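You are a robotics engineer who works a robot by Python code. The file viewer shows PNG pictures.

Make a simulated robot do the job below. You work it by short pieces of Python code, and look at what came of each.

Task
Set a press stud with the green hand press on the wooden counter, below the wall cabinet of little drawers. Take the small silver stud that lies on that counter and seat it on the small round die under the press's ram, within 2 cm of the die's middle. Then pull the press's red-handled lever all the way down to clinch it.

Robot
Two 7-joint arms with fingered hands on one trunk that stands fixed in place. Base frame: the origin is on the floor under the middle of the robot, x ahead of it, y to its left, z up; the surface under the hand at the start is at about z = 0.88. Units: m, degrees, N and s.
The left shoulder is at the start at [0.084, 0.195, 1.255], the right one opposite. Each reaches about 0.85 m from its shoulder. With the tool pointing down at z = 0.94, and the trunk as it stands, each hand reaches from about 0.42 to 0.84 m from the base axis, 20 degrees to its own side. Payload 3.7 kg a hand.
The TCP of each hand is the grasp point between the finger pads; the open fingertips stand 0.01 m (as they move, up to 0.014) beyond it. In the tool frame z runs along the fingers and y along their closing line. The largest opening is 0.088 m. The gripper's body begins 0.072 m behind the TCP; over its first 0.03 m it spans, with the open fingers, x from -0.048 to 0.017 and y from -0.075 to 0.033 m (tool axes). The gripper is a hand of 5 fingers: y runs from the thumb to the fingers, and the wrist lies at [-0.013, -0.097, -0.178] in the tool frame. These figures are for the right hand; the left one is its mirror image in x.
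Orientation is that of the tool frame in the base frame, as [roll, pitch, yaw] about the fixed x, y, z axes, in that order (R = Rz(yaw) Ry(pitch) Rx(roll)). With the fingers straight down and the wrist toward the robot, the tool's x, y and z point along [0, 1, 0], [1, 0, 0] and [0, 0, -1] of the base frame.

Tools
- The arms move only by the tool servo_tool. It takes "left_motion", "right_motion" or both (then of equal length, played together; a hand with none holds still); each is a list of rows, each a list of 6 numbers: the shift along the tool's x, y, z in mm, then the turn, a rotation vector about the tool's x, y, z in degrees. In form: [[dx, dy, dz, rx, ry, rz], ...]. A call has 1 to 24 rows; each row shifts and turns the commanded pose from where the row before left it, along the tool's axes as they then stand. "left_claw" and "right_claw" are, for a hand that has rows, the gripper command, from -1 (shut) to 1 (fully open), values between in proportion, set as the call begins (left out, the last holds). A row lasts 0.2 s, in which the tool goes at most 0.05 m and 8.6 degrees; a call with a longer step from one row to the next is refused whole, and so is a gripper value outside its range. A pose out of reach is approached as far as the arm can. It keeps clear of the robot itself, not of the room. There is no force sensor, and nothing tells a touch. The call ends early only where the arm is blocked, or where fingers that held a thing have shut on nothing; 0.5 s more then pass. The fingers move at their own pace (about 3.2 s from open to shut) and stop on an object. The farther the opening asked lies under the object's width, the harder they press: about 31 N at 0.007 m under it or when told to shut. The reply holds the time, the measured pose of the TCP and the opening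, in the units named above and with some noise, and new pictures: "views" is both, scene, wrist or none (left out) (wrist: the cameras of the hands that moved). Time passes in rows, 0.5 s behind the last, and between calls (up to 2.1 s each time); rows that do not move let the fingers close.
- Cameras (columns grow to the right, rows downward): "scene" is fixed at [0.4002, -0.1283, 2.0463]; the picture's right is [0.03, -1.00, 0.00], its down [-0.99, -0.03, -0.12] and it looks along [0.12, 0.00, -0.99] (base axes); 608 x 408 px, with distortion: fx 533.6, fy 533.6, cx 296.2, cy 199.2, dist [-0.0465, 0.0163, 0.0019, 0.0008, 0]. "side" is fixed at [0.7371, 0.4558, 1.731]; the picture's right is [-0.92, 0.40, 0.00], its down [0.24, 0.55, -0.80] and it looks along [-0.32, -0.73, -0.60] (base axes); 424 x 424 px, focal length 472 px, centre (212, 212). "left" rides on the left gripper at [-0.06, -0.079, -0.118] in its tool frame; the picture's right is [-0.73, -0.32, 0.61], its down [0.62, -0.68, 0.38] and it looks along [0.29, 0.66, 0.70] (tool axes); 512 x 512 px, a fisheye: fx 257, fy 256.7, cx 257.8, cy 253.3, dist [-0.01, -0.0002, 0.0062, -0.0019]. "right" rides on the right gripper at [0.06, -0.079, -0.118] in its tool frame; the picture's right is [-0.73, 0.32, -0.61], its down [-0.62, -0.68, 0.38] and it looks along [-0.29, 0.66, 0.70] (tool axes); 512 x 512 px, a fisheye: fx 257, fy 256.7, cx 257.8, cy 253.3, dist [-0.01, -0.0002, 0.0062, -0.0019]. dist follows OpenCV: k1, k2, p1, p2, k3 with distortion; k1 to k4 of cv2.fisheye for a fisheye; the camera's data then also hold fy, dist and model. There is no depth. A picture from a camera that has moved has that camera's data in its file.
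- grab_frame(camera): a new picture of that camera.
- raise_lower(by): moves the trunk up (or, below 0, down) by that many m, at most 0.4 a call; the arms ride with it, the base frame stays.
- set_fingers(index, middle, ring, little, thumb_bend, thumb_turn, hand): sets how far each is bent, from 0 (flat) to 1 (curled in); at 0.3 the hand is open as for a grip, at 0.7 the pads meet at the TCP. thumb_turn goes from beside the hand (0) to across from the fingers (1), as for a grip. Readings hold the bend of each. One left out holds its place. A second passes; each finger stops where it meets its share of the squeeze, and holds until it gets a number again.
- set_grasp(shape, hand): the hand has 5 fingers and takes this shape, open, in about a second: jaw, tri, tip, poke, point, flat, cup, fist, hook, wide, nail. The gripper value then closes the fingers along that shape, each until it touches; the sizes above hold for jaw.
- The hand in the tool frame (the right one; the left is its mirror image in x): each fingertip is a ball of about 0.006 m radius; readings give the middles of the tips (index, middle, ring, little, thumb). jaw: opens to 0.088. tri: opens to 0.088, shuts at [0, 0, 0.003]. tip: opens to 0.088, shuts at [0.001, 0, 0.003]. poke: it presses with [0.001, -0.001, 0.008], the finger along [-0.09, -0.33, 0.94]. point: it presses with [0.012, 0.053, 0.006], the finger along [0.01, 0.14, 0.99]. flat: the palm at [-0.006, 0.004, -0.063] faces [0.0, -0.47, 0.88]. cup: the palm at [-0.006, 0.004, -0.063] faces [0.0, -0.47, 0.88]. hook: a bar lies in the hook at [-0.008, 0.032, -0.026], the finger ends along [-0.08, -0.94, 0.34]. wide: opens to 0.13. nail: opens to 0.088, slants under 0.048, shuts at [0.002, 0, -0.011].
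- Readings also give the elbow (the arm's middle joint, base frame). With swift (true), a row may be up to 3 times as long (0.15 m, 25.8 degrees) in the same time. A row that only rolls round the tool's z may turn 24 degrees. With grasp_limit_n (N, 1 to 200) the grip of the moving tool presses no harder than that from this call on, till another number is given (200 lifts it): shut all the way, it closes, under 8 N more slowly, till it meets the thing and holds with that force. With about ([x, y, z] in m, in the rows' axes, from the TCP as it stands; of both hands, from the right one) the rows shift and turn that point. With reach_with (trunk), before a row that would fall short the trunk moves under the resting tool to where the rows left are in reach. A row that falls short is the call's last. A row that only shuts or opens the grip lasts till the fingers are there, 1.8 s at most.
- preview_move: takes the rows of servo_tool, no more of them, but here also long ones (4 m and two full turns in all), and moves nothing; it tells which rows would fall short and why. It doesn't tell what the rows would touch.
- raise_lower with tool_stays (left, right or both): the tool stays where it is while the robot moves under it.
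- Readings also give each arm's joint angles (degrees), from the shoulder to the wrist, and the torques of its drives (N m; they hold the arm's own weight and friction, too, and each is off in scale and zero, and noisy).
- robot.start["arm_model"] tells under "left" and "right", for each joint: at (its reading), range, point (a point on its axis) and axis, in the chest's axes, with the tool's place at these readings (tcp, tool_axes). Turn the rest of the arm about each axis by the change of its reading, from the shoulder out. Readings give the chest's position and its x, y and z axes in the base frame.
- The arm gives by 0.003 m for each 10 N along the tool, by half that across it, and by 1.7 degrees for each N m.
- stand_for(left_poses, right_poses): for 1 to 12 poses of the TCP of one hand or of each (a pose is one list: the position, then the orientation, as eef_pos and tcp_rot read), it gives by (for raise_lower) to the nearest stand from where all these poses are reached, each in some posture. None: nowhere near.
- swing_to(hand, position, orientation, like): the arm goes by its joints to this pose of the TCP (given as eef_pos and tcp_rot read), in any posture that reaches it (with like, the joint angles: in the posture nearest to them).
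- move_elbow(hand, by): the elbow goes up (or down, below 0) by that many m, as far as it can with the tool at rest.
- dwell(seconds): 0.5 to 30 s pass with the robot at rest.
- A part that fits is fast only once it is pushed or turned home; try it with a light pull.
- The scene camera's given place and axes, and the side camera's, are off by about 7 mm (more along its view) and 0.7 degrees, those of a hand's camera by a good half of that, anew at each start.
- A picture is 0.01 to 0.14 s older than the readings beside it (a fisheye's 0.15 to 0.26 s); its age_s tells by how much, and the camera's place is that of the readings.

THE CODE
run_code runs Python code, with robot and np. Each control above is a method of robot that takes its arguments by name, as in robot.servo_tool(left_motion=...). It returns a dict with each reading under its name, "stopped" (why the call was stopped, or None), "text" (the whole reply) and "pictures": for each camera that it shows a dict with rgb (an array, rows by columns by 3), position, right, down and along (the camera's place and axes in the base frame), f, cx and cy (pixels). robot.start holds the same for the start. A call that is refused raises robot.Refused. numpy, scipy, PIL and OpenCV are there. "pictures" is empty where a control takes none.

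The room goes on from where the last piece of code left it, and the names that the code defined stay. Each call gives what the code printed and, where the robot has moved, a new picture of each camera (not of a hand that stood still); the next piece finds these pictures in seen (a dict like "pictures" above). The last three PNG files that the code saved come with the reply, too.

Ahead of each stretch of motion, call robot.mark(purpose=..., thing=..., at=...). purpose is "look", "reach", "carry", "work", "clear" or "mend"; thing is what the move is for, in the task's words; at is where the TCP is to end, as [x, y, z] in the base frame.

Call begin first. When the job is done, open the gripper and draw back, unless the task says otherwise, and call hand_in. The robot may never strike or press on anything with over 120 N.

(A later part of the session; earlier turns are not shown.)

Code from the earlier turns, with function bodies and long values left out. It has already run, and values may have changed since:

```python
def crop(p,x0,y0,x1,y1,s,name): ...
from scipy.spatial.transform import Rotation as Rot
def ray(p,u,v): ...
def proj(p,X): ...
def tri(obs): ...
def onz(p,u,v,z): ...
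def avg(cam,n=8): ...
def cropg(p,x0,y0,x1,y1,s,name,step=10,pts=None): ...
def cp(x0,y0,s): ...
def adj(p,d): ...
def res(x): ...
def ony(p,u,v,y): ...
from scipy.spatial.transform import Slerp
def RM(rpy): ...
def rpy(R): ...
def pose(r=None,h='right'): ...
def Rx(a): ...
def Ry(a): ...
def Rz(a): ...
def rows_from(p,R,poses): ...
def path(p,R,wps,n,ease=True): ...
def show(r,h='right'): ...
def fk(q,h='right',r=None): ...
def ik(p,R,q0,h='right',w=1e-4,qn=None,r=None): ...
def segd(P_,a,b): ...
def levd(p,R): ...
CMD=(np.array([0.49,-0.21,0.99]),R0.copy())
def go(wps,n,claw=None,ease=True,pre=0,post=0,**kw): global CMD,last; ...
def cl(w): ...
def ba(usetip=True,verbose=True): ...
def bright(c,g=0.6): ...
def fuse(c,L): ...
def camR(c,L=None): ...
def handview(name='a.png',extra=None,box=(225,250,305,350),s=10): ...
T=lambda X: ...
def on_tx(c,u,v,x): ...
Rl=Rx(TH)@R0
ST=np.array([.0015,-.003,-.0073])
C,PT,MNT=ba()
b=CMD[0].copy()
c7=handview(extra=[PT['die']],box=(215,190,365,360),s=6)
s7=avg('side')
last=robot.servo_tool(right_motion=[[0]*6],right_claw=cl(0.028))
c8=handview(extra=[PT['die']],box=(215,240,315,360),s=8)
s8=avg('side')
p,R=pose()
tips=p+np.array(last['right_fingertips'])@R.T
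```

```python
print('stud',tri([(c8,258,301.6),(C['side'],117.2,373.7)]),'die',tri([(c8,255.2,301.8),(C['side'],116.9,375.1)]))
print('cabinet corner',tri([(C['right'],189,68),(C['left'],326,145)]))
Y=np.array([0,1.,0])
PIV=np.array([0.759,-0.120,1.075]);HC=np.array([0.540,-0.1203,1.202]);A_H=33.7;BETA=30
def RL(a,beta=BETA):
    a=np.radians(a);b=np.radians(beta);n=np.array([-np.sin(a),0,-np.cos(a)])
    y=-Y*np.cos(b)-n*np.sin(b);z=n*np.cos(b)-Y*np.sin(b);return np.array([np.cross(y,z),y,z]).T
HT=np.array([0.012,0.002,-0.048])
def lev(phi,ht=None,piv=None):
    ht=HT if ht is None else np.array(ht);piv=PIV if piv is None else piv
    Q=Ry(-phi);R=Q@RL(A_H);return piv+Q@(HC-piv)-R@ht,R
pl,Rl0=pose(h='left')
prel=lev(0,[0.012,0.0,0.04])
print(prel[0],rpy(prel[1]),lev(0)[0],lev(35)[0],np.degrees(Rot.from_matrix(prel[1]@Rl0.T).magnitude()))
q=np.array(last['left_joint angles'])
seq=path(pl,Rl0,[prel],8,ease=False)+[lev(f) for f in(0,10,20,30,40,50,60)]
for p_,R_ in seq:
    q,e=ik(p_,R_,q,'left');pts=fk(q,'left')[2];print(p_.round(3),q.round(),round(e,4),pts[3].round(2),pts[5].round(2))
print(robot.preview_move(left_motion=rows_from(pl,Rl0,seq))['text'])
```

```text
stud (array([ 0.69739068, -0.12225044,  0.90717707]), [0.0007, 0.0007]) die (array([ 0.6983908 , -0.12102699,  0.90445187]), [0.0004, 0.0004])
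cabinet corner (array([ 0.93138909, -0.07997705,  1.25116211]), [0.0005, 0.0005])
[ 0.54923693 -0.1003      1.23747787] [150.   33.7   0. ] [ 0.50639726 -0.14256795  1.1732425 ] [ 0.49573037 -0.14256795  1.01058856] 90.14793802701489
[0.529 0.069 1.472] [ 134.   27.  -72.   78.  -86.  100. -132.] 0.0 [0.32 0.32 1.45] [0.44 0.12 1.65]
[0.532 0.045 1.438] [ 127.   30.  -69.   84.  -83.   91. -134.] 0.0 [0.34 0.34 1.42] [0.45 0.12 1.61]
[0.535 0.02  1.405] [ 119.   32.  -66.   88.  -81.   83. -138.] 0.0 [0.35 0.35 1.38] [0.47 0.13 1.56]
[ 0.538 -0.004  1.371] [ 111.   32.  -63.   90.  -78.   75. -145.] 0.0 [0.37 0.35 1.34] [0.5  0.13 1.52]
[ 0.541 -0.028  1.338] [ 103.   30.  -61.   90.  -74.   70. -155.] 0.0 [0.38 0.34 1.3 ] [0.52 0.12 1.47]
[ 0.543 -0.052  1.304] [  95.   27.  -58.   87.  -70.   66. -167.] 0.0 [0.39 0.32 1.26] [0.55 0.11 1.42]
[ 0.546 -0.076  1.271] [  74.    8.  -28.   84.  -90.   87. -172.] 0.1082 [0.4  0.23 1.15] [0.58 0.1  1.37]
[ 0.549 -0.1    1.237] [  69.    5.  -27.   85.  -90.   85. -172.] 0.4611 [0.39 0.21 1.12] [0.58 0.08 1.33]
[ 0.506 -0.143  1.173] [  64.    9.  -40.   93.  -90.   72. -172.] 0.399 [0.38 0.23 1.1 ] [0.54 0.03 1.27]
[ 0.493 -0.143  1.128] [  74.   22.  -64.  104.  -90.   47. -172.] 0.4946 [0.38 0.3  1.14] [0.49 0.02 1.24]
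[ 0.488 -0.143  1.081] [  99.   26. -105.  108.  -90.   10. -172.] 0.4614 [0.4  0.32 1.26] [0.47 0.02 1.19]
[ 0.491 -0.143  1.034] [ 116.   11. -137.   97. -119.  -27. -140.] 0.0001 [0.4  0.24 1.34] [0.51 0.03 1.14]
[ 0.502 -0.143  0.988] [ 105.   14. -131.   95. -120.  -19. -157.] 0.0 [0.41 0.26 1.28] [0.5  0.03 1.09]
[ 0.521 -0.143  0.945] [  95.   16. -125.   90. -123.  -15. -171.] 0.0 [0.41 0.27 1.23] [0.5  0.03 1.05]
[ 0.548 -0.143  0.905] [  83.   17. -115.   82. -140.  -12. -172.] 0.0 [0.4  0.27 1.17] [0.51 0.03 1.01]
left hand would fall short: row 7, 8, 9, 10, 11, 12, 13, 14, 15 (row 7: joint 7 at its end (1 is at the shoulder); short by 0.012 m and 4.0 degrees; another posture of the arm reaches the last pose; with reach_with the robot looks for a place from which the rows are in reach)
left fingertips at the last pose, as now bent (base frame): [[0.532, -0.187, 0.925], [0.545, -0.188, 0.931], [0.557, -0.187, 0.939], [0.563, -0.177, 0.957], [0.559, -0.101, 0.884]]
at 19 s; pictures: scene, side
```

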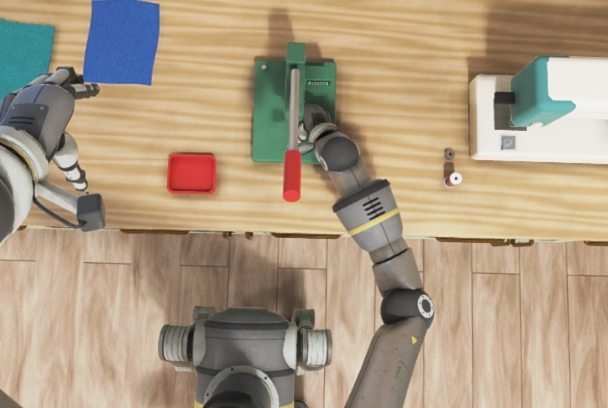

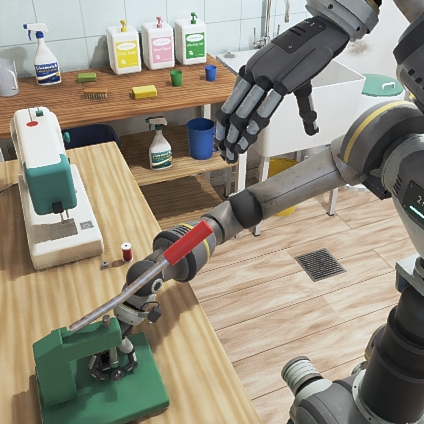

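```python
def RR_(a,beta=BETA):
    a=np.radians(a);b=np.radians(beta);n=np.array([-np.sin(a),0,-np.cos(a)])
    y=Y*np.cos(b)-n*np.sin(b);z=n*np.cos(b)+Y*np.sin(b);return np.array([np.cross(y,z),y,z]).T
HT=np.array([-0.012,0.002,-0.048])
def lev(phi,ht=None,piv=None):
    ht=HT if ht is None else np.array(ht);piv=PIV if piv is None else piv
    Q=Ry(-phi);R=Q@RR_(A_H);return piv+Q@(HC-piv)-R@ht,R
prer=lev(0,[-0.012,0.0,0.035]);print(prer[0],rpy(prer[1]))
sl=Slerp([0,1],Rot.from_matrix(np.array([Rl,prer[1]])));print(np.degrees(Rot.from_matrix(prer[1]@Rl.T).magnitude()))
b=CMD[0].copy()
W1=[(b+[0,-0.012,0.010],Rl),(b+[-0.012,-0.055,0.035],Rl)]
W2=[((0.62,-0.235,1.04),sl(.35).as_matrix()),((0.565,-0.235,1.17),sl(.72).as_matrix()),((0.555,-0.19,1.235),sl(.95).as_matrix()),prer]
seq=path(*CMD,W1+W2,24)
hp=np.array([[x,y,z] for x in np.linspace(-.048,.02,4) for y,z in [(.056,.009),(.062,-.02),(.055,-.045),(.035,-.075),(0,-.1),(0,-.065),(-.057,.007),(-.055,-.03),(-.05,-.07),(-.075,-.1),(-.03,-.15)]]+[[.06,-.079,-.118]])
def boxd(W,lo,hi):return np.linalg.norm(np.maximum(0,np.maximum(np.array(lo)-W,W-np.array(hi))),axis=1)
def clr(p,R):
    W=p+hp@R.T
    l=np.minimum(segd(W,(.5035,-.12,1.226),(.667,-.12,1.112)),segd(W,(.667,-.12,1.112),(.757,-.12,1.075)))-.0135
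    hd=boxd(W,(.68,-.137,1.014),(.83,-.102,1.08));cn=boxd(W,(.765,-.197,.97),(.81,-.13,1.005))
    return np.round([l[:-1].min(),l[-1],hd[:-1].min(),hd[-1],cn.min()],3)
q=np.array(last['right_joint angles'])
tail=[lev(f) for f in(0,10,20,30,40,50)]
for p_,R_ in seq+tail:
    q,e=ik(p_,R_,q);pts=fk(q)[2];print(p_.round(3),q.round(),round(e,4),pts[3].round(2),pts[5].round(2),clr(p_,R_))
rows=np.array(rows_from(*CMD,seq));print(np.linalg.norm(rows[:,:3],axis=1).max(),np.linalg.norm(rows[:,3:],axis=1).max())
print(robot.preview_move(right_motion=rows_from(*CMD,seq[1::2]+tail))['text'])
```

```text
[ 0.54683438 -0.1378      1.2338754 ] [150.  -33.7 180. ]
78.83089465832782
[ 0.701 -0.126  0.911] [ 54.  29. -48.  72.  53. -49.  36.] 0.0 [ 0.32 -0.34  1.07] [ 0.6  -0.22  1.07] [0.061 0.069 0.015 0.058 0.014]
[ 0.7   -0.137  0.919] [ 55.  31. -48.  73.  54. -50.  35.] 0.0 [ 0.32 -0.35  1.07] [ 0.6  -0.23  1.07] [0.065 0.064 0.024 0.059 0.01 ]
[ 0.697 -0.152  0.926] [ 54.  33. -47.  75.  56. -51.  34.] 0.0 [ 0.31 -0.36  1.07] [ 0.6  -0.24  1.08] [0.075 0.064 0.032 0.063 0.013]
[ 0.691 -0.168  0.935] [ 54.  36. -46.  77.  57. -52.  34.] 0.0 [ 0.31 -0.37  1.08] [ 0.59 -0.26  1.09] [0.081 0.068 0.043 0.074 0.014]
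[ 0.684 -0.181  0.947] [ 54.  38. -45.  78.  62. -52.  29.] 0.0 [ 0.3  -0.38  1.08] [ 0.59 -0.28  1.1 ] [0.084 0.076 0.048 0.089 0.019]
[ 0.675 -0.194  0.961] [ 53.  41. -43.  79.  69. -53.  22.] 0.0 [ 0.29 -0.4   1.09] [ 0.59 -0.3   1.11] [0.087 0.09  0.049 0.111 0.028]
[ 0.664 -0.208  0.977] [ 52.  43. -40.  80.  76. -54.  15.] 0.0 [ 0.28 -0.41  1.09] [ 0.58 -0.32  1.12] [0.088 0.108 0.052 0.137 0.041]
[ 0.651 -0.22   0.994] [ 52.  45. -38.  81.  83. -57.   8.] 0.0 [ 0.28 -0.42  1.1 ] [ 0.57 -0.34  1.13] [0.088 0.125 0.05  0.164 0.057]
[ 0.637 -0.23   1.013] [ 51.  47. -35.  82.  89. -60.   2.] 0.0 [ 0.27 -0.43  1.1 ] [ 0.57 -0.36  1.15] [0.086 0.142 0.054 0.19  0.074]
[ 0.624 -0.235  1.033] [ 51.  48. -33.  82.  95. -64.  -3.] 0.0 [ 0.27 -0.43  1.11] [ 0.57 -0.38  1.16] [0.08  0.155 0.057 0.214 0.086]
[ 0.613 -0.235  1.054] [ 52.  49. -31.  82.  99. -68.  -7.] 0.0 [ 0.27 -0.44  1.11] [ 0.56 -0.39  1.18] [0.072 0.164 0.06  0.234 0.095]
[ 0.601 -0.235  1.078] [ 53.  49. -30.  82. 104. -72. -10.] 0.0 [ 0.27 -0.44  1.12] [ 0.56 -0.39  1.2 ] [0.063 0.172 0.069 0.254 0.111]
[ 0.589 -0.235  1.102] [ 55.  49. -28.  82. 107. -77. -13.] 0.0 [ 0.27 -0.44  1.12] [ 0.56 -0.4   1.22] [0.055 0.181 0.081 0.274 0.132]
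[ 0.579 -0.235  1.126] [ 57.  49. -27.  81. 111. -81. -15.] 0.0 [ 0.28 -0.44  1.13] [ 0.57 -0.41  1.24] [0.05  0.191 0.09  0.293 0.155]
[ 0.571 -0.235  1.149] [ 60.  48. -27.  80. 114. -86. -17.] 0.0 [ 0.29 -0.43  1.14] [ 0.57 -0.41  1.25] [0.048 0.2   0.098 0.31  0.178]
[ 0.565 -0.235  1.17 ] [ 62.  47. -26.  77. 117. -90. -19.] 0.0 [ 0.3  -0.43  1.14] [ 0.58 -0.41  1.27] [0.049 0.21  0.11  0.324 0.199]
[ 0.562 -0.231  1.191] [ 66.  45. -26.  75. 119. -94. -20.] 0.0 [ 0.31 -0.42  1.15] [ 0.59 -0.41  1.29] [0.05  0.217 0.123 0.334 0.219]
[ 0.56  -0.22   1.212] [ 69.  43. -27.  73. 120. -97. -20.] 0.0 [ 0.32 -0.41  1.16] [ 0.6 -0.4  1.3] [0.05  0.218 0.138 0.34  0.24 ]
[ 0.558 -0.207  1.227] [  71.   40.  -27.   71.  122. -100.  -21.] 0.0 [ 0.33 -0.4   1.17] [ 0.6  -0.38  1.32] [0.05  0.215 0.151 0.342 0.257]
[ 0.556 -0.194  1.235] [  73.   38.  -27.   70.  123. -101.  -22.] 0.0 [ 0.34 -0.39  1.17] [ 0.61 -0.37  1.32] [0.048 0.209 0.159 0.338 0.265]
[ 0.553 -0.18   1.235] [  73.   37.  -28.   71.  123. -101.  -22.] 0.0 [ 0.35 -0.38  1.17] [ 0.61 -0.35  1.32] [0.043 0.198 0.161 0.33  0.263]
[ 0.551 -0.164  1.235] [  72.   35.  -28.   72.  123. -100.  -21.] 0.0 [ 0.35 -0.38  1.16] [ 0.62 -0.34  1.32] [0.042 0.184 0.163 0.322 0.262]
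[ 0.549 -0.149  1.234] [ 72.  34. -28.  73. 123. -99. -21.] 0.0 [ 0.35 -0.37  1.16] [ 0.62 -0.32  1.32] [0.044 0.171 0.16  0.315 0.262]
[ 0.547 -0.138  1.234] [ 72.  33. -29.  74. 123. -98. -20.] 0.0 [ 0.36 -0.36  1.16] [ 0.62 -0.31  1.31] [0.048 0.161 0.157 0.309 0.263]
[ 0.506 -0.098  1.173] [ 60.  35. -29.  90. 121. -89. -19.] 0.0 [ 0.32 -0.37  1.11] [ 0.58 -0.27  1.25] [0.004 0.098 0.151 0.275 0.261]
[ 0.493 -0.098  1.128] [ 52.  37. -27.  97. 116. -84. -29.] 0.0 [ 0.3  -0.39  1.08] [ 0.55 -0.27  1.22] [0.001 0.101 0.145 0.267 0.25 ]
[ 0.488 -0.098  1.081] [ 44.  39. -26. 101. 111. -80. -41.] 0.0 [ 0.27 -0.39  1.06] [ 0.53 -0.27  1.18] [0.023 0.126 0.139 0.263 0.239]
[ 0.491 -0.098  1.034] [ 38.  39. -25. 103. 107. -76. -54.] 0.0 [ 0.25 -0.39  1.04] [ 0.51 -0.27  1.14] [0.057 0.164 0.138 0.261 0.227]
[ 0.502 -0.098  0.988] [ 32.  38. -24. 101. 103. -71. -68.] 0.0 [ 0.23 -0.39  1.02] [ 0.5  -0.27  1.09] [0.09  0.202 0.134 0.26  0.211]
[ 0.521 -0.098  0.945] [ 29.  35. -24.  96. 100. -68. -83.] 0.0 [ 0.22 -0.37  1.01] [ 0.5  -0.27  1.05] [0.118 0.238 0.128 0.251 0.193]
27.119128005029886 5.261561322721309
every row is in reach
right fingertips at the last pose, as now bent (base frame): [[0.515, -0.086, 0.962], [0.519, -0.12, 0.978], [0.531, -0.127, 0.987], [0.539, -0.13, 0.994], [0.52, -0.121, 0.945]]
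at 19 s; pictures: scene, side
```

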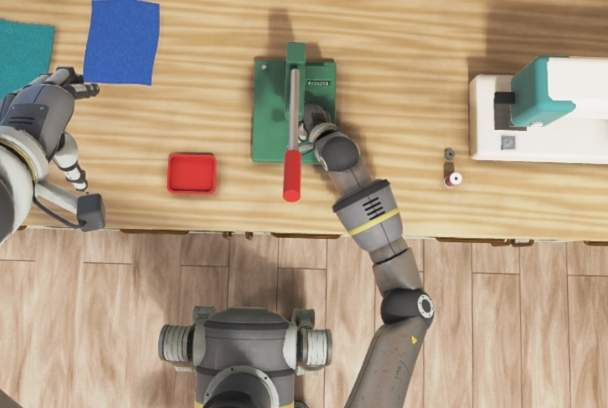

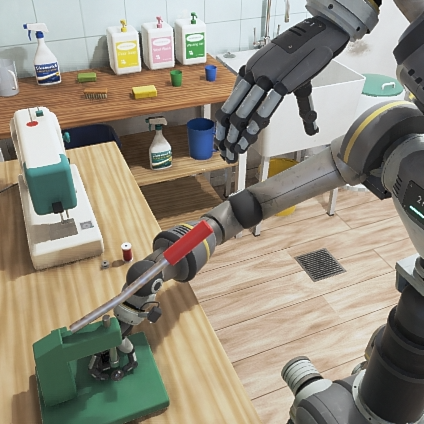

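```python
robot.mark(purpose="clear",thing="small silver stud",at=[float(x) for x in b+[-0.018,-0.055,0.033]])
go([(b+[-0.001,-0.012,0.009],Rl),(b+[-0.018,-0.055,0.033],Rl)],5)
L9=last;c9=handview(extra=[PT['die']],box=(110,150,260,300),s=6)
robot.mark(purpose="reach",thing="press's red-handled lever",at=[float(x) for x in lev(0)[0]])
go(W2,16)
last=robot.set_grasp(shape='jaw',hand='right');show(last)
c10=handview('b.png',extra=[HC,PT['hend'],PT['hstart']],box=(100,130,400,430),s=3)
s10=avg('side');cropg(s10,20,160,280,424,4,'c.png')
```

```text
t 20.8 stopped None
  eef_pos [0.6833, -0.1722, 0.9371]
  tcp_rot [-180.0, -26.1, 89.8]
  gripper_width 0.0275
  shape nail
  bend [0.68, 0.93, 0.95, 0.97, 0.5, 1.0]
  fingertips [[0.0011, 0.02, -0.01], [-0.0074, -0.0027, -0.0396], [-0.0212, -0.0055, -0.047], [-0.0298, -0.0067, -0.0524], [0.0013, -0.0204, -0.013]]
  joint angles [53.3, 37.4, -46.5, 79.1, 57.9, -51.3, 35.0]
  joint torques [17.01, 3.56, 7.05, 3.69, 0.12, 0.53, -0.09]
  elbow [0.2998, -0.3791, 1.0809]
  chest [0.0647, 0.0003, 1.2569]
  err mm [ 0.7  0.9 -0.3] deg [ 0.1 -0.  -0.2]
t 24.4 stopped None
  eef_pos [0.5491, -0.1365, 1.2321]
  tcp_rot [150.0, -33.8, 179.9]
  gripper_width 0.0275
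  shape nail
  bend [0.68, 0.93, 0.95, 0.97, 0.5, 1.0]
  fingertips [[0.0011, 0.02, -0.01], [-0.0074, -0.0027, -0.0396], [-0.0212, -0.0055, -0.047], [-0.0298, -0.0067, -0.0524], [0.0013, -0.0204, -0.013]]
  joint angles [72.6, 34.1, -31.2, 73.7, 124.4, -96.5, -21.6]
  joint torques [18.79, 1.91, 5.93, 3.05, 0.52, 0.26, -0.06]
  elbow [0.3554, -0.3681, 1.1641]
  chest [0.0651, 0.0002, 1.2565]
  err mm [ 2.3  1.3 -1.8] deg [ 0.   0.1 -0.1]
t 25.3 stopped None
  eef_pos [0.5493, -0.1362, 1.2323]
  tcp_rot [150.0, -33.8, -179.9]
  gripper_width 0.0786
  shape jaw
  bend [0.32, 0.35, 0.36, 0.39, 0.35, 0.97]
  fingertips [[0.0053, 0.049, 0.0017], [-0.0093, 0.0449, 0.0046], [-0.0239, 0.0426, 0.0016], [-0.0363, 0.0419, -0.0136], [0.001, -0.0488, 0.0021]]
  joint angles [72.7, 34.0, -31.3, 73.6, 124.4, -96.6, -21.6]
  joint torques [18.27, 2.21, 6.17, 3.16, 0.65, 0.39, -0.09]
  elbow [0.3539, -0.3694, 1.1642]
  chest [0.065, 0.0003, 1.2566]
at 25 s; pictures: scene, right, side, a.png, b.png, c.png
```

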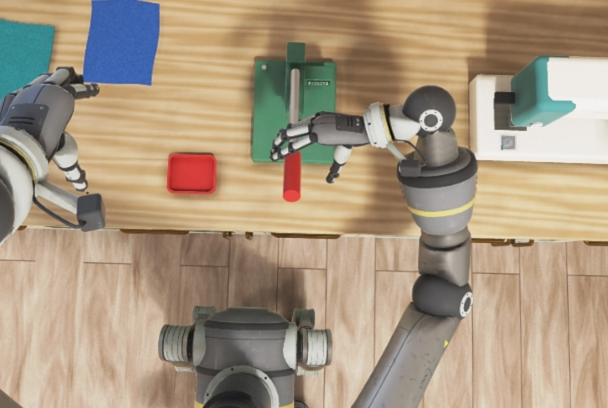

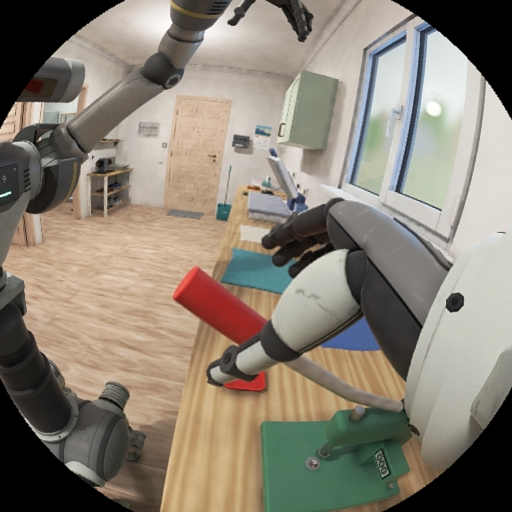

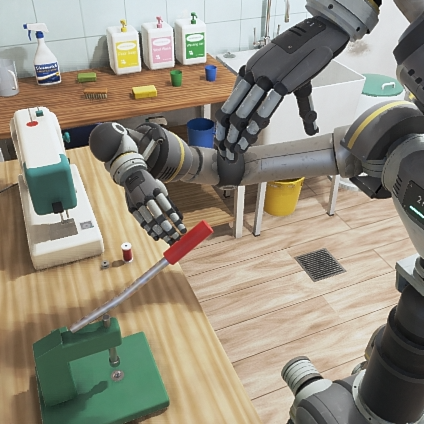

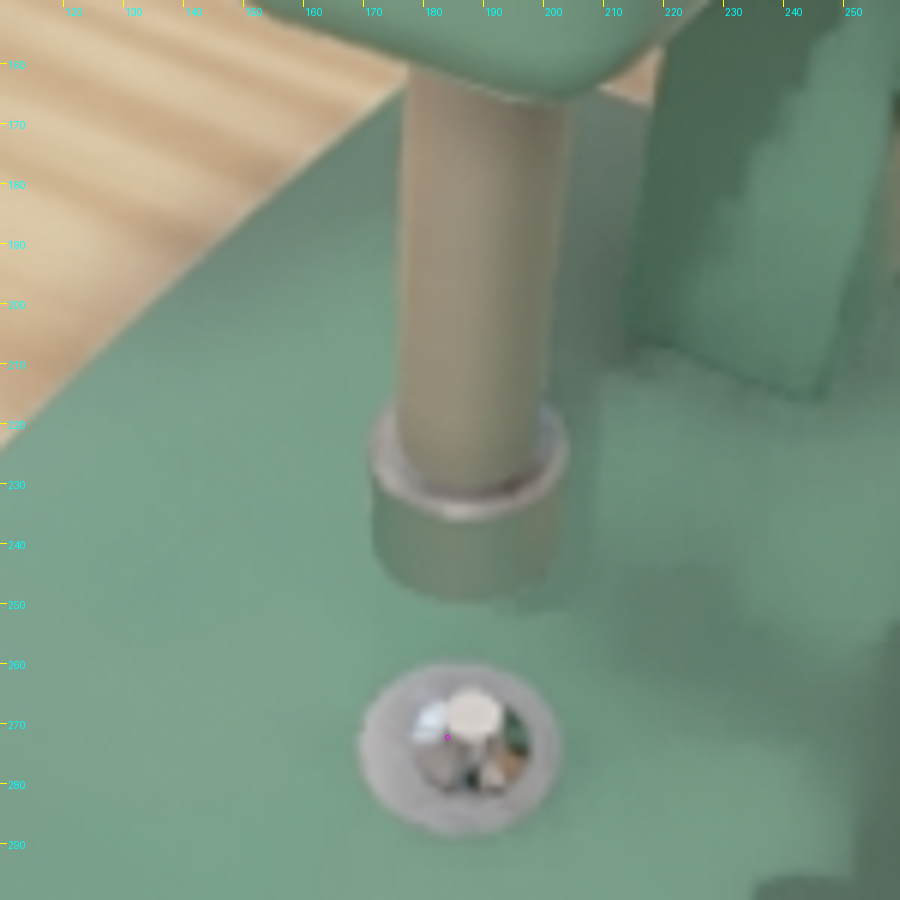

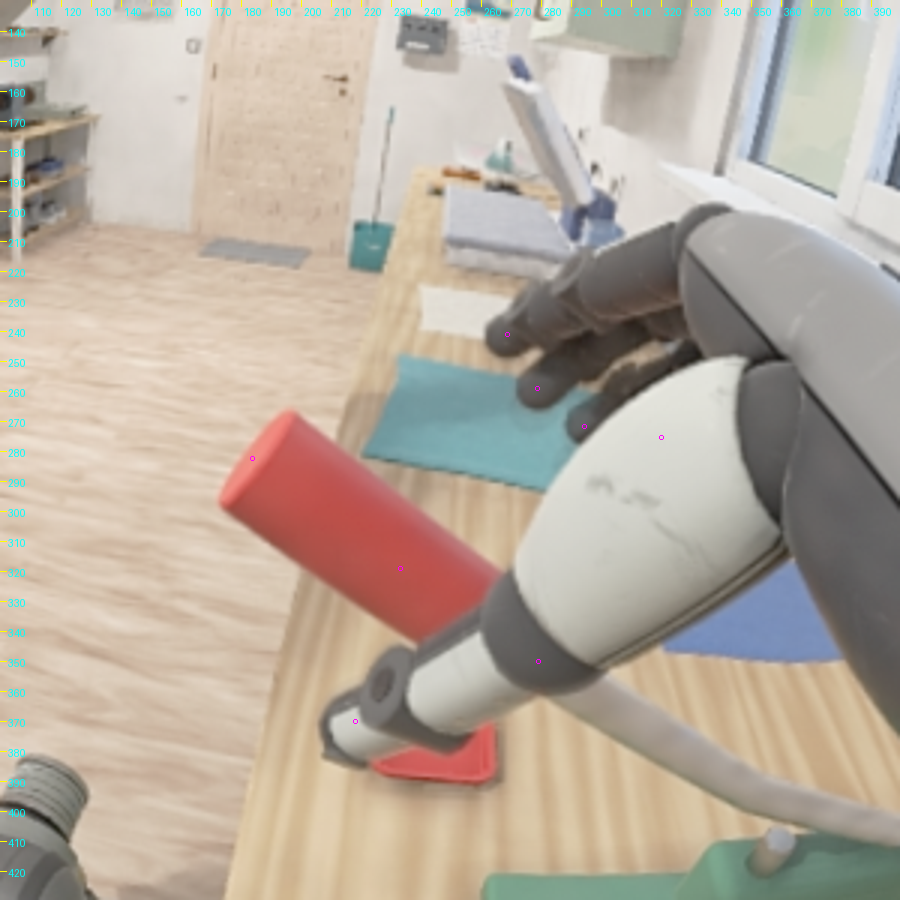

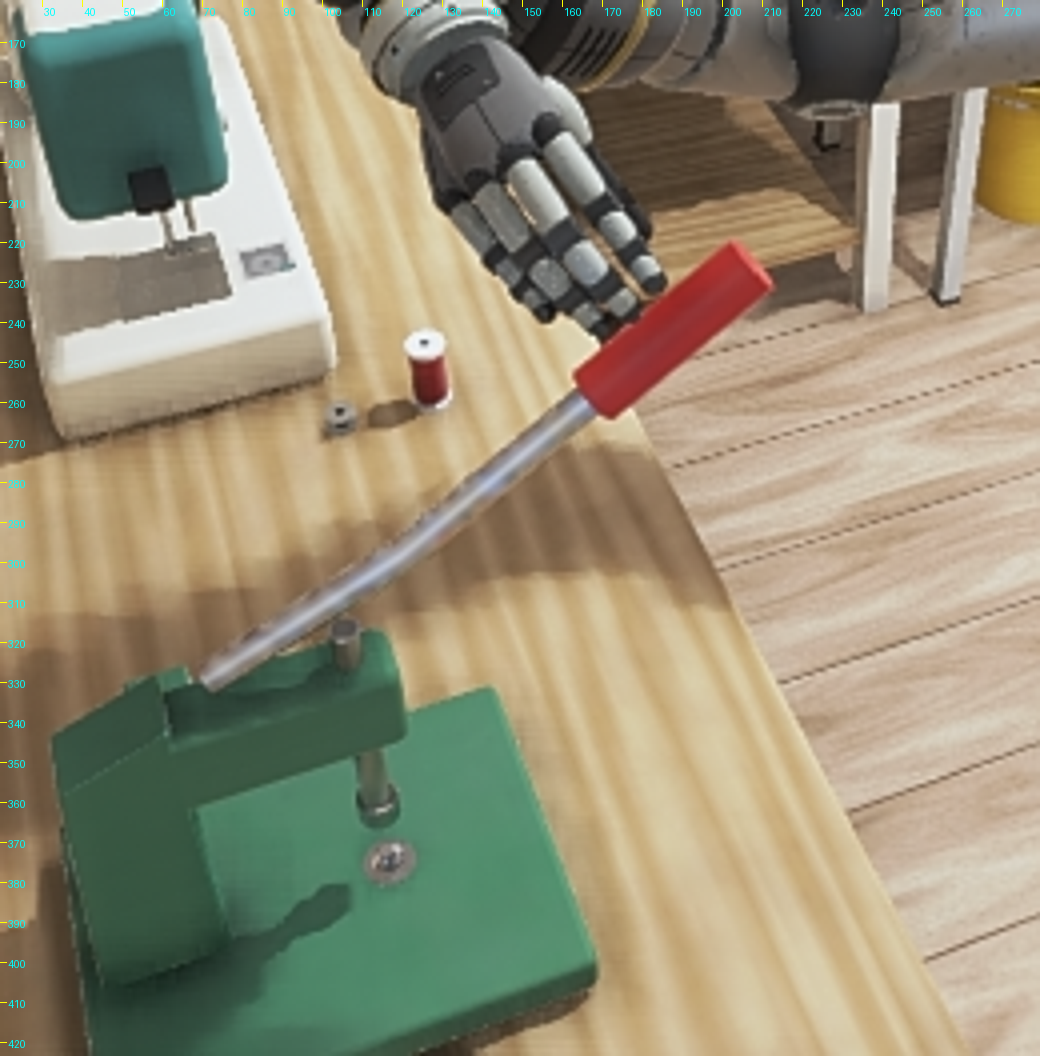

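```python
HT=np.array([-0.012,0.0,-0.047])
go([lev(0)],7,claw=0.6,grasp_limit_n=15)
last=robot.servo_tool(right_motion=[[0]*6],right_claw=-1,grasp_limit_n=15);show(last)
def views():
    c=camR(avg('right'));cropg(c,150,180,480,512,3,'a.png',20)
    s=avg('side');cropg(s,20,180,260,424,4,'b.png');return c,s
c11,s11=views()
```

```text
t 27.3 stopped None
  eef_pos [0.5077, -0.0967, 1.1745]
  tcp_rot [150.0, -33.8, -179.9]
  gripper_width 0.0711
  shape jaw
  bend [0.38, 0.38, 0.37, 0.38, 0.38, 0.98]
  fingertips [[0.0043, 0.0401, 0.0029], [-0.0091, 0.0421, 0.0026], [-0.0229, 0.0422, 0.0006], [-0.0363, 0.0419, -0.0136], [-0.0005, -0.0417, 0.0034]]
  joint angles [60.6, 35.9, -30.8, 89.4, 121.9, -87.3, -20.0]
  joint torques [16.98, 3.17, 6.58, 2.88, 0.61, 0.28, -0.1]
  elbow [0.3249, -0.3798, 1.1121]
  chest [0.0649, 0.0003, 1.2566]
  err mm [ 0.3  0.1 -0.3] deg [-0.   0.1  0.1]
t 30.4 stopped None
  eef_pos [0.506, -0.0942, 1.1753]
  tcp_rot [150.3, -33.7, 179.8]
  gripper_width 0.0
  shape jaw
  bend [0.69, 0.72, 0.72, 0.69, 0.71, 1.0]
  fingertips [[0.0058, 0.0023, 0.0033], [-0.0091, 0.0019, 0.0019], [-0.0227, -0.0009, 0.001], [-0.0365, 0.01, -0.0103], [-0.0001, -0.0046, 0.0003]]
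  joint angles [60.8, 35.8, -31.0, 89.4, 121.8, -87.4, -19.9]
  joint torques [16.59, 4.41, 6.91, 2.4, 0.49, -0.07, -0.06]
  elbow [0.3271, -0.3758, 1.1136]
  chest [0.0658, 0.0023, 1.2569]
at 30 s; pictures: scene, right, side, a.png, b.png
```

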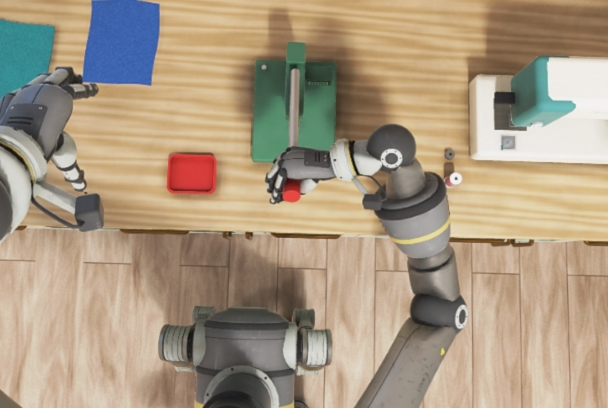

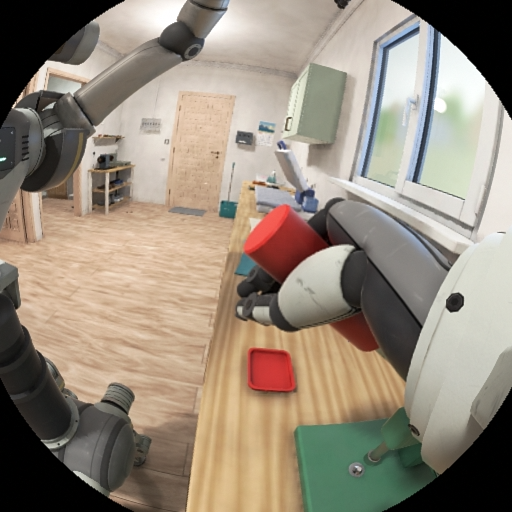

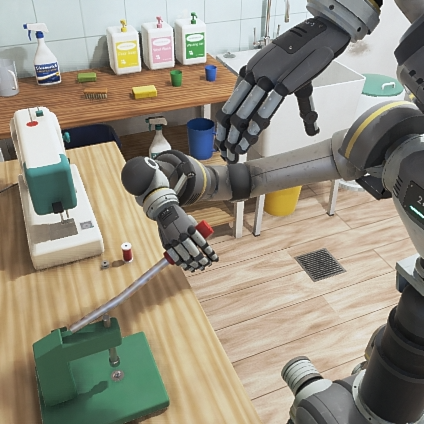

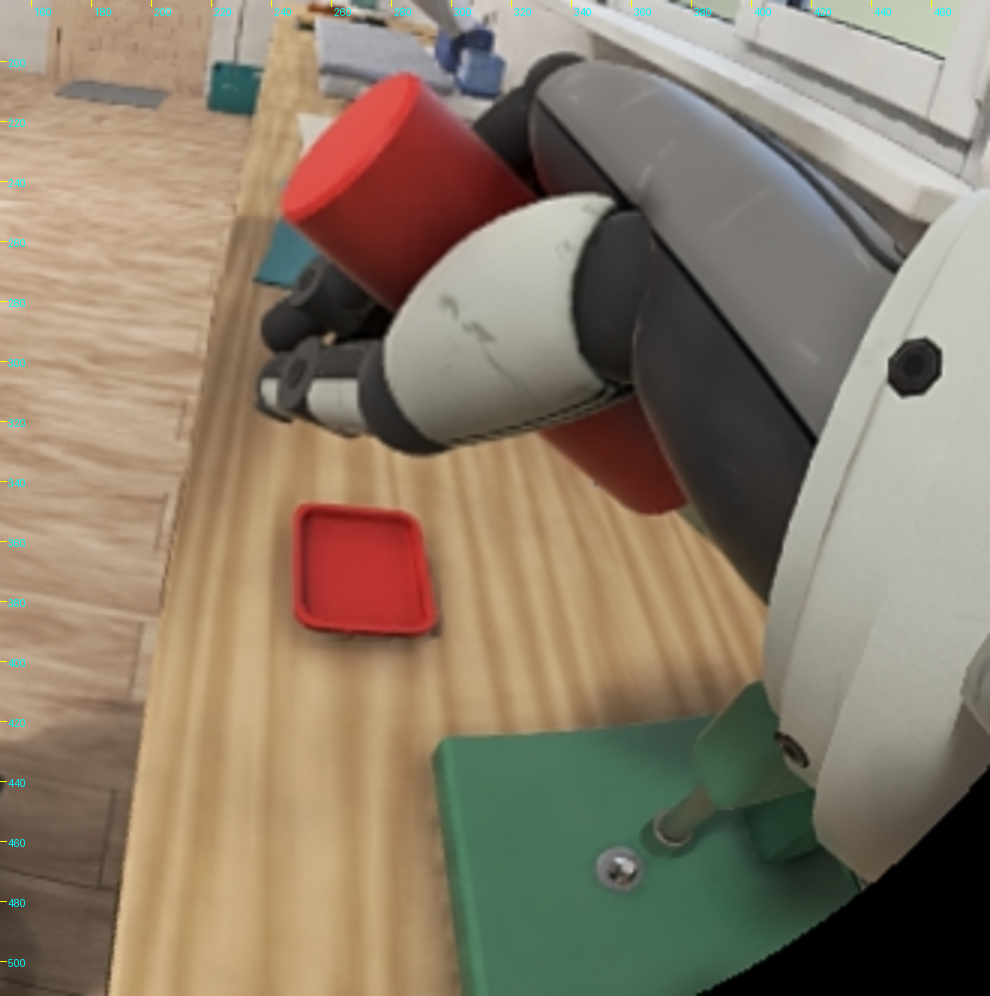

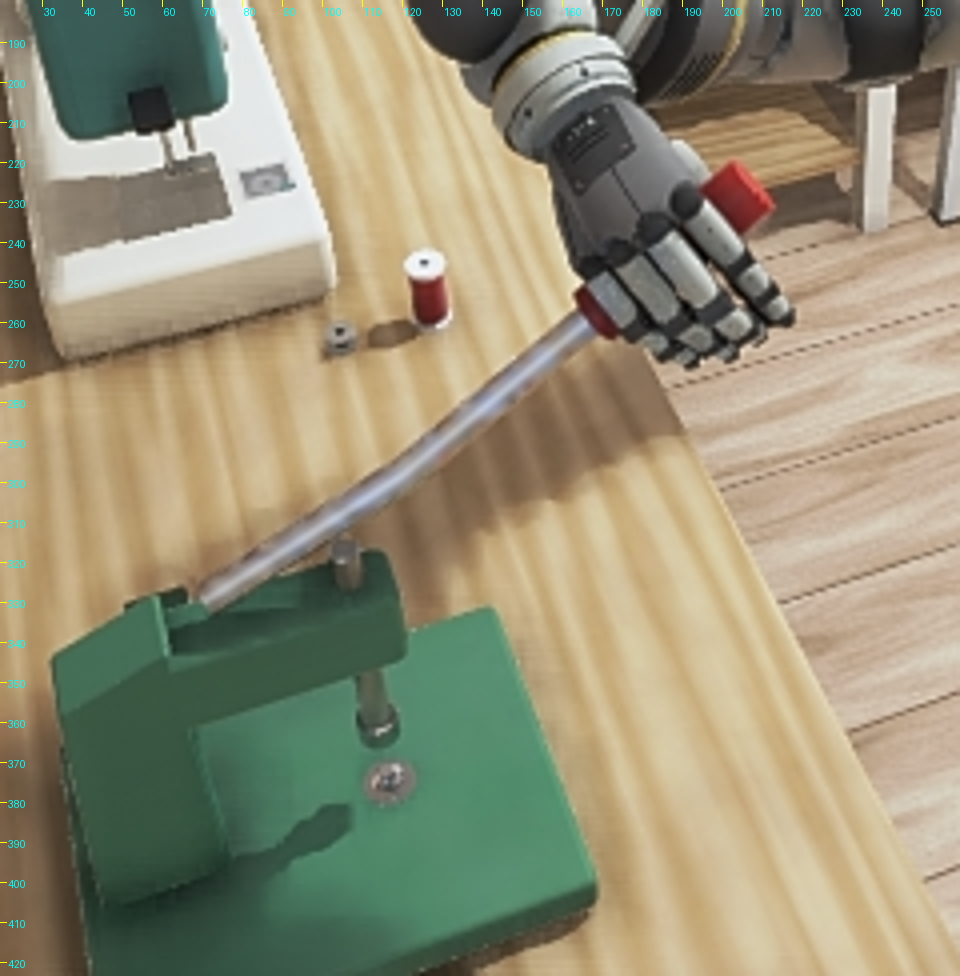

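```python
HC[1]=PIV[1]=-0.1178
PHI=0.
def arc(to,n,ease=True):
    global last,CMD,PHI
    u=np.arange(1,n+1)/n
    if ease:u=0.4*u+0.6*(3*u**2-2*u**3)
    ps=[lev(PHI+(to-PHI)*a) for a in u]
    last=robot.servo_tool(right_motion=rows_from(*CMD,ps));CMD=ps[-1];PHI=to
    show(last);p,R=pose();print('  err mm',((p-CMD[0])*1000).round(1),'deg',np.degrees(Rot.from_matrix(R@CMD[1].T).as_rotvec()).round(2))
robot.mark(purpose="work",thing="press's red-handled lever",at=[float(x) for x in lev(32)[0]])
arc(22,9)
c12,s12=views();L12=last
cropg(s12,25,270,205,400,6,'c.png')
```

```text
t 32.7 stopped None
  eef_pos [0.4882, -0.0953, 1.0741]
  tcp_rot [149.8, -11.8, 179.8]
  gripper_width 0.0
  shape jaw
  bend [0.7, 0.72, 0.72, 0.7, 0.71, 1.0]
  fingertips [[0.0058, 0.0023, 0.0033], [-0.0091, -0.0022, 0.0026], [-0.0227, -0.0009, 0.001], [-0.0365, 0.0088, -0.0107], [-0.0012, -0.0021, 0.0012]]
  joint angles [44.1, 40.3, -27.9, 101.8, 111.8, -76.8, -43.4]
  joint torques [11.89, 4.34, 5.03, 3.57, 0.44, -0.09, -0.14]
  elbow [0.2657, -0.4004, 1.067]
  chest [0.0651, -0.0002, 1.2568]
  err mm [-0.2 -1.   0.8] deg [ 0.2   0.1  -0.24]
at 33 s; pictures: scene, right, side, a.png, b.png, c.png
```

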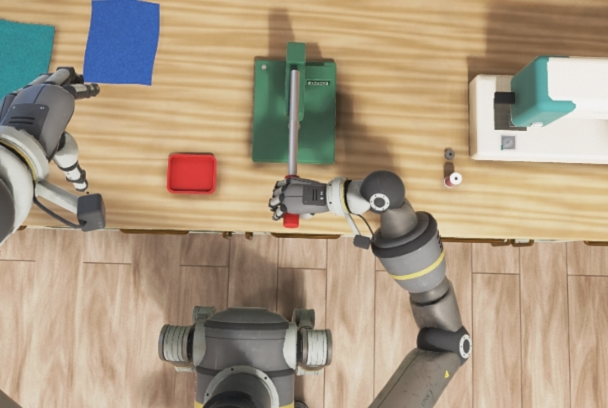

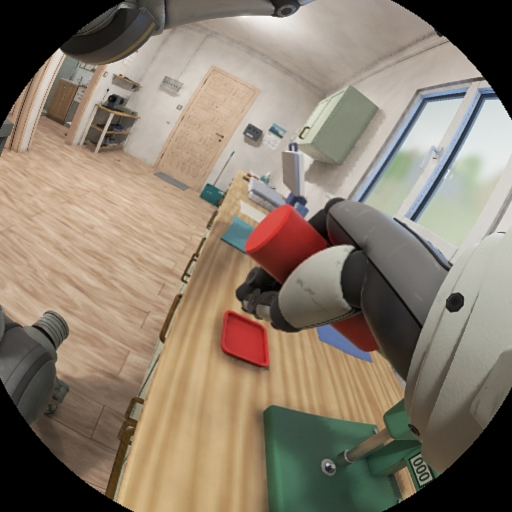

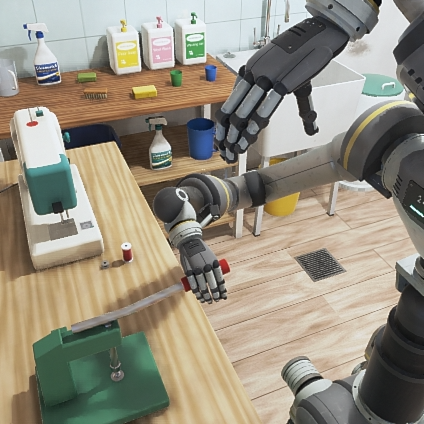

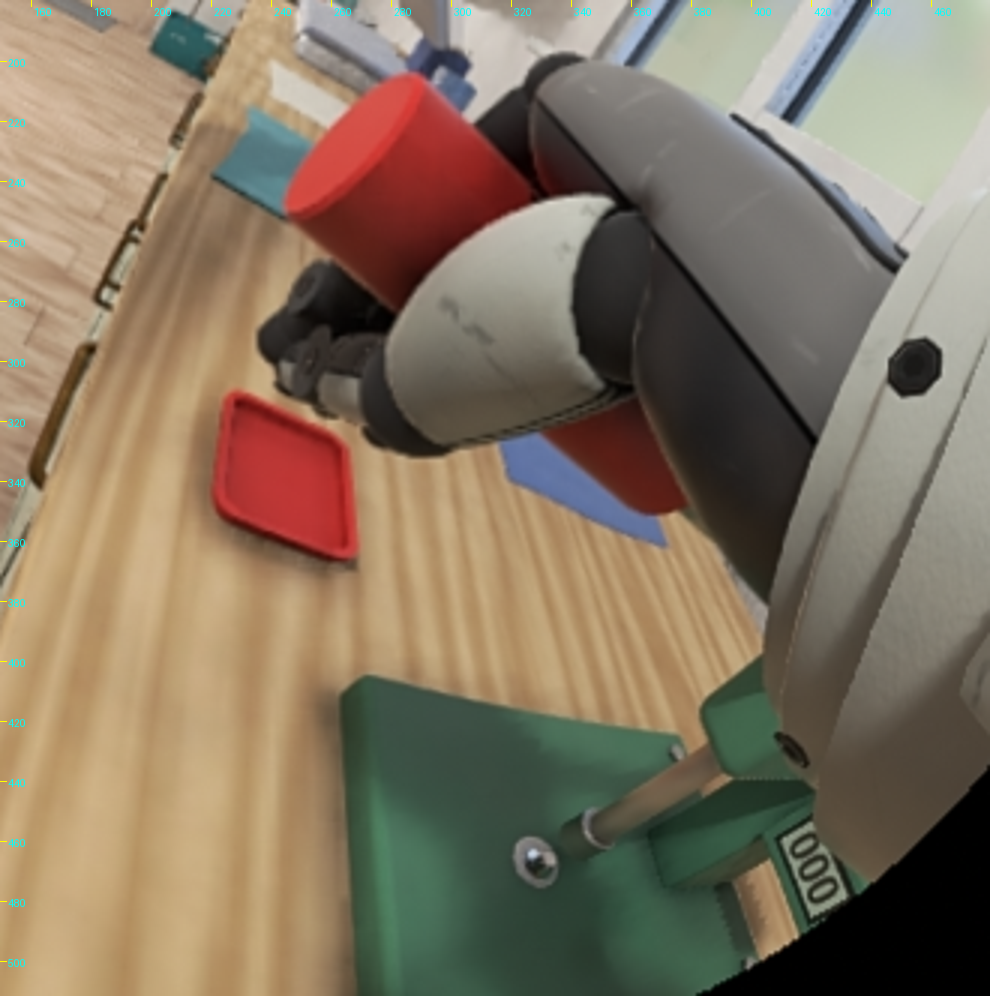

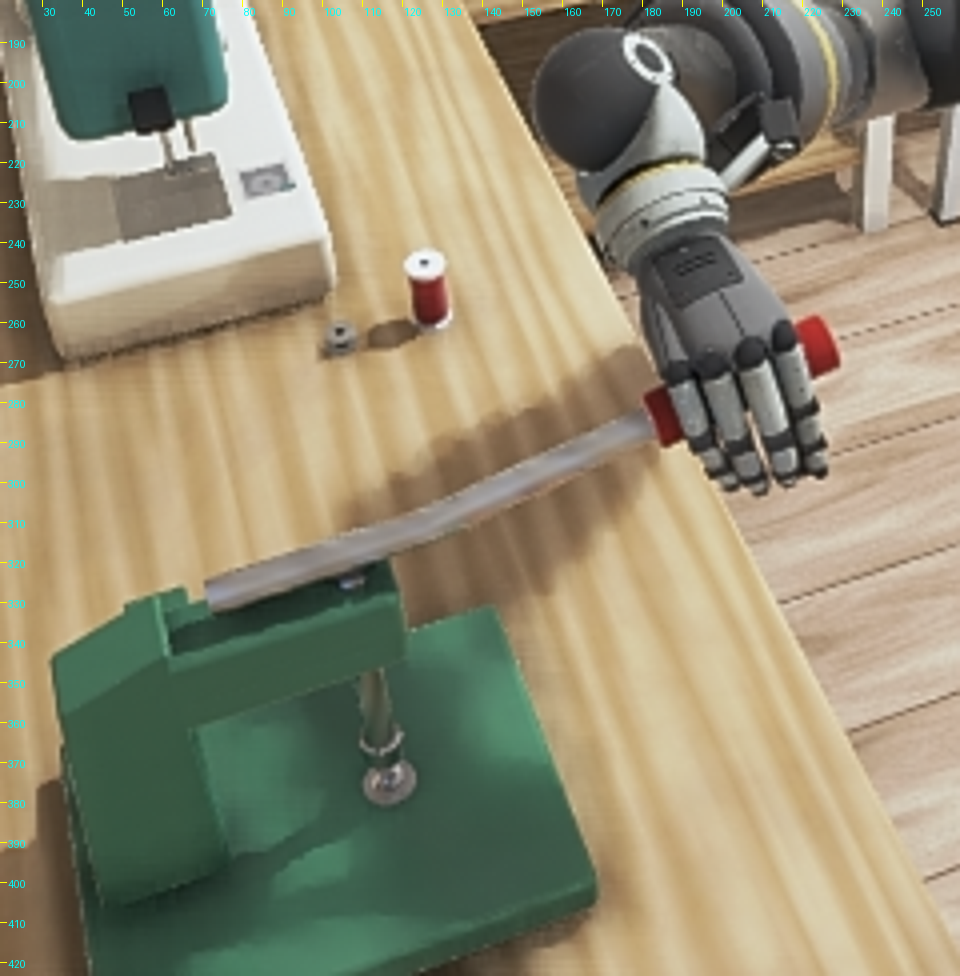

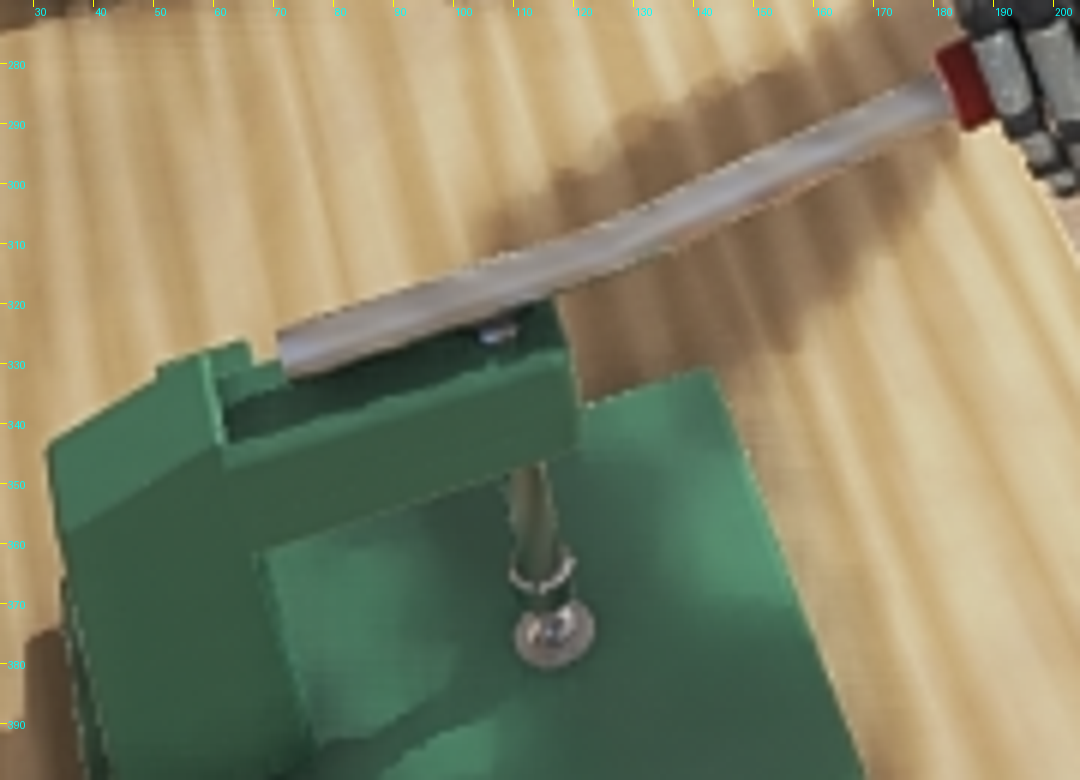

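```python
def onaxis(c,u,v):
    o,d=ray(c,u,v);t=((PT['die']-o)[:2]@d[:2])/(d[:2]@d[:2]);return (o+t*d).round(4)
h3=cp(150,180,3)
print(onaxis(c11,*h3(671,829)),onaxis(c12,*h3(598,828)),onaxis(c11,*h3(619,868)),onaxis(c12,*h3(536,861)),onaxis(C['side'],114.8,364.3))
arc(38,8)
c13=camR(avg('right'));s13=avg('side');L13=last
cropg(c13,270,400,450,512,6,'a.png');cropg(s13,25,260,245,400,5,'c.png')
```

```text
[ 0.6981 -0.1185  0.9581] [ 0.6984 -0.119   0.9432] [ 0.6977 -0.1177  0.9071] [ 0.6984 -0.1191  0.9067] [ 0.6982 -0.1187  0.9429]
t 34.7 stopped None
  eef_pos [0.4988, -0.0958, 1.0023]
  tcp_rot [150.0, 4.5, -180.0]
  gripper_width 0.0
  shape jaw
  bend [0.71, 0.72, 0.72, 0.7, 0.71, 1.0]
  fingertips [[0.0063, 0.0003, 0.0031], [-0.0091, -0.0022, 0.0026], [-0.0227, -0.0009, 0.001], [-0.0365, 0.0088, -0.0107], [-0.0003, -0.0015, 0.0005]]
  joint angles [34.5, 39.1, -26.3, 101.9, 104.7, -70.5, -64.5]
  joint torques [10.53, 4.6, 4.65, 3.05, -0.19, 0.06, -0.22]
  elbow [0.233, -0.3961, 1.0312]
  chest [0.0647, -0.0001, 1.2568]
  err mm [-0.5 -1.5  3.5] deg [-0.  -0.2  0. ]
at 35 s; pictures: scene, right, side, a.png, c.png
```

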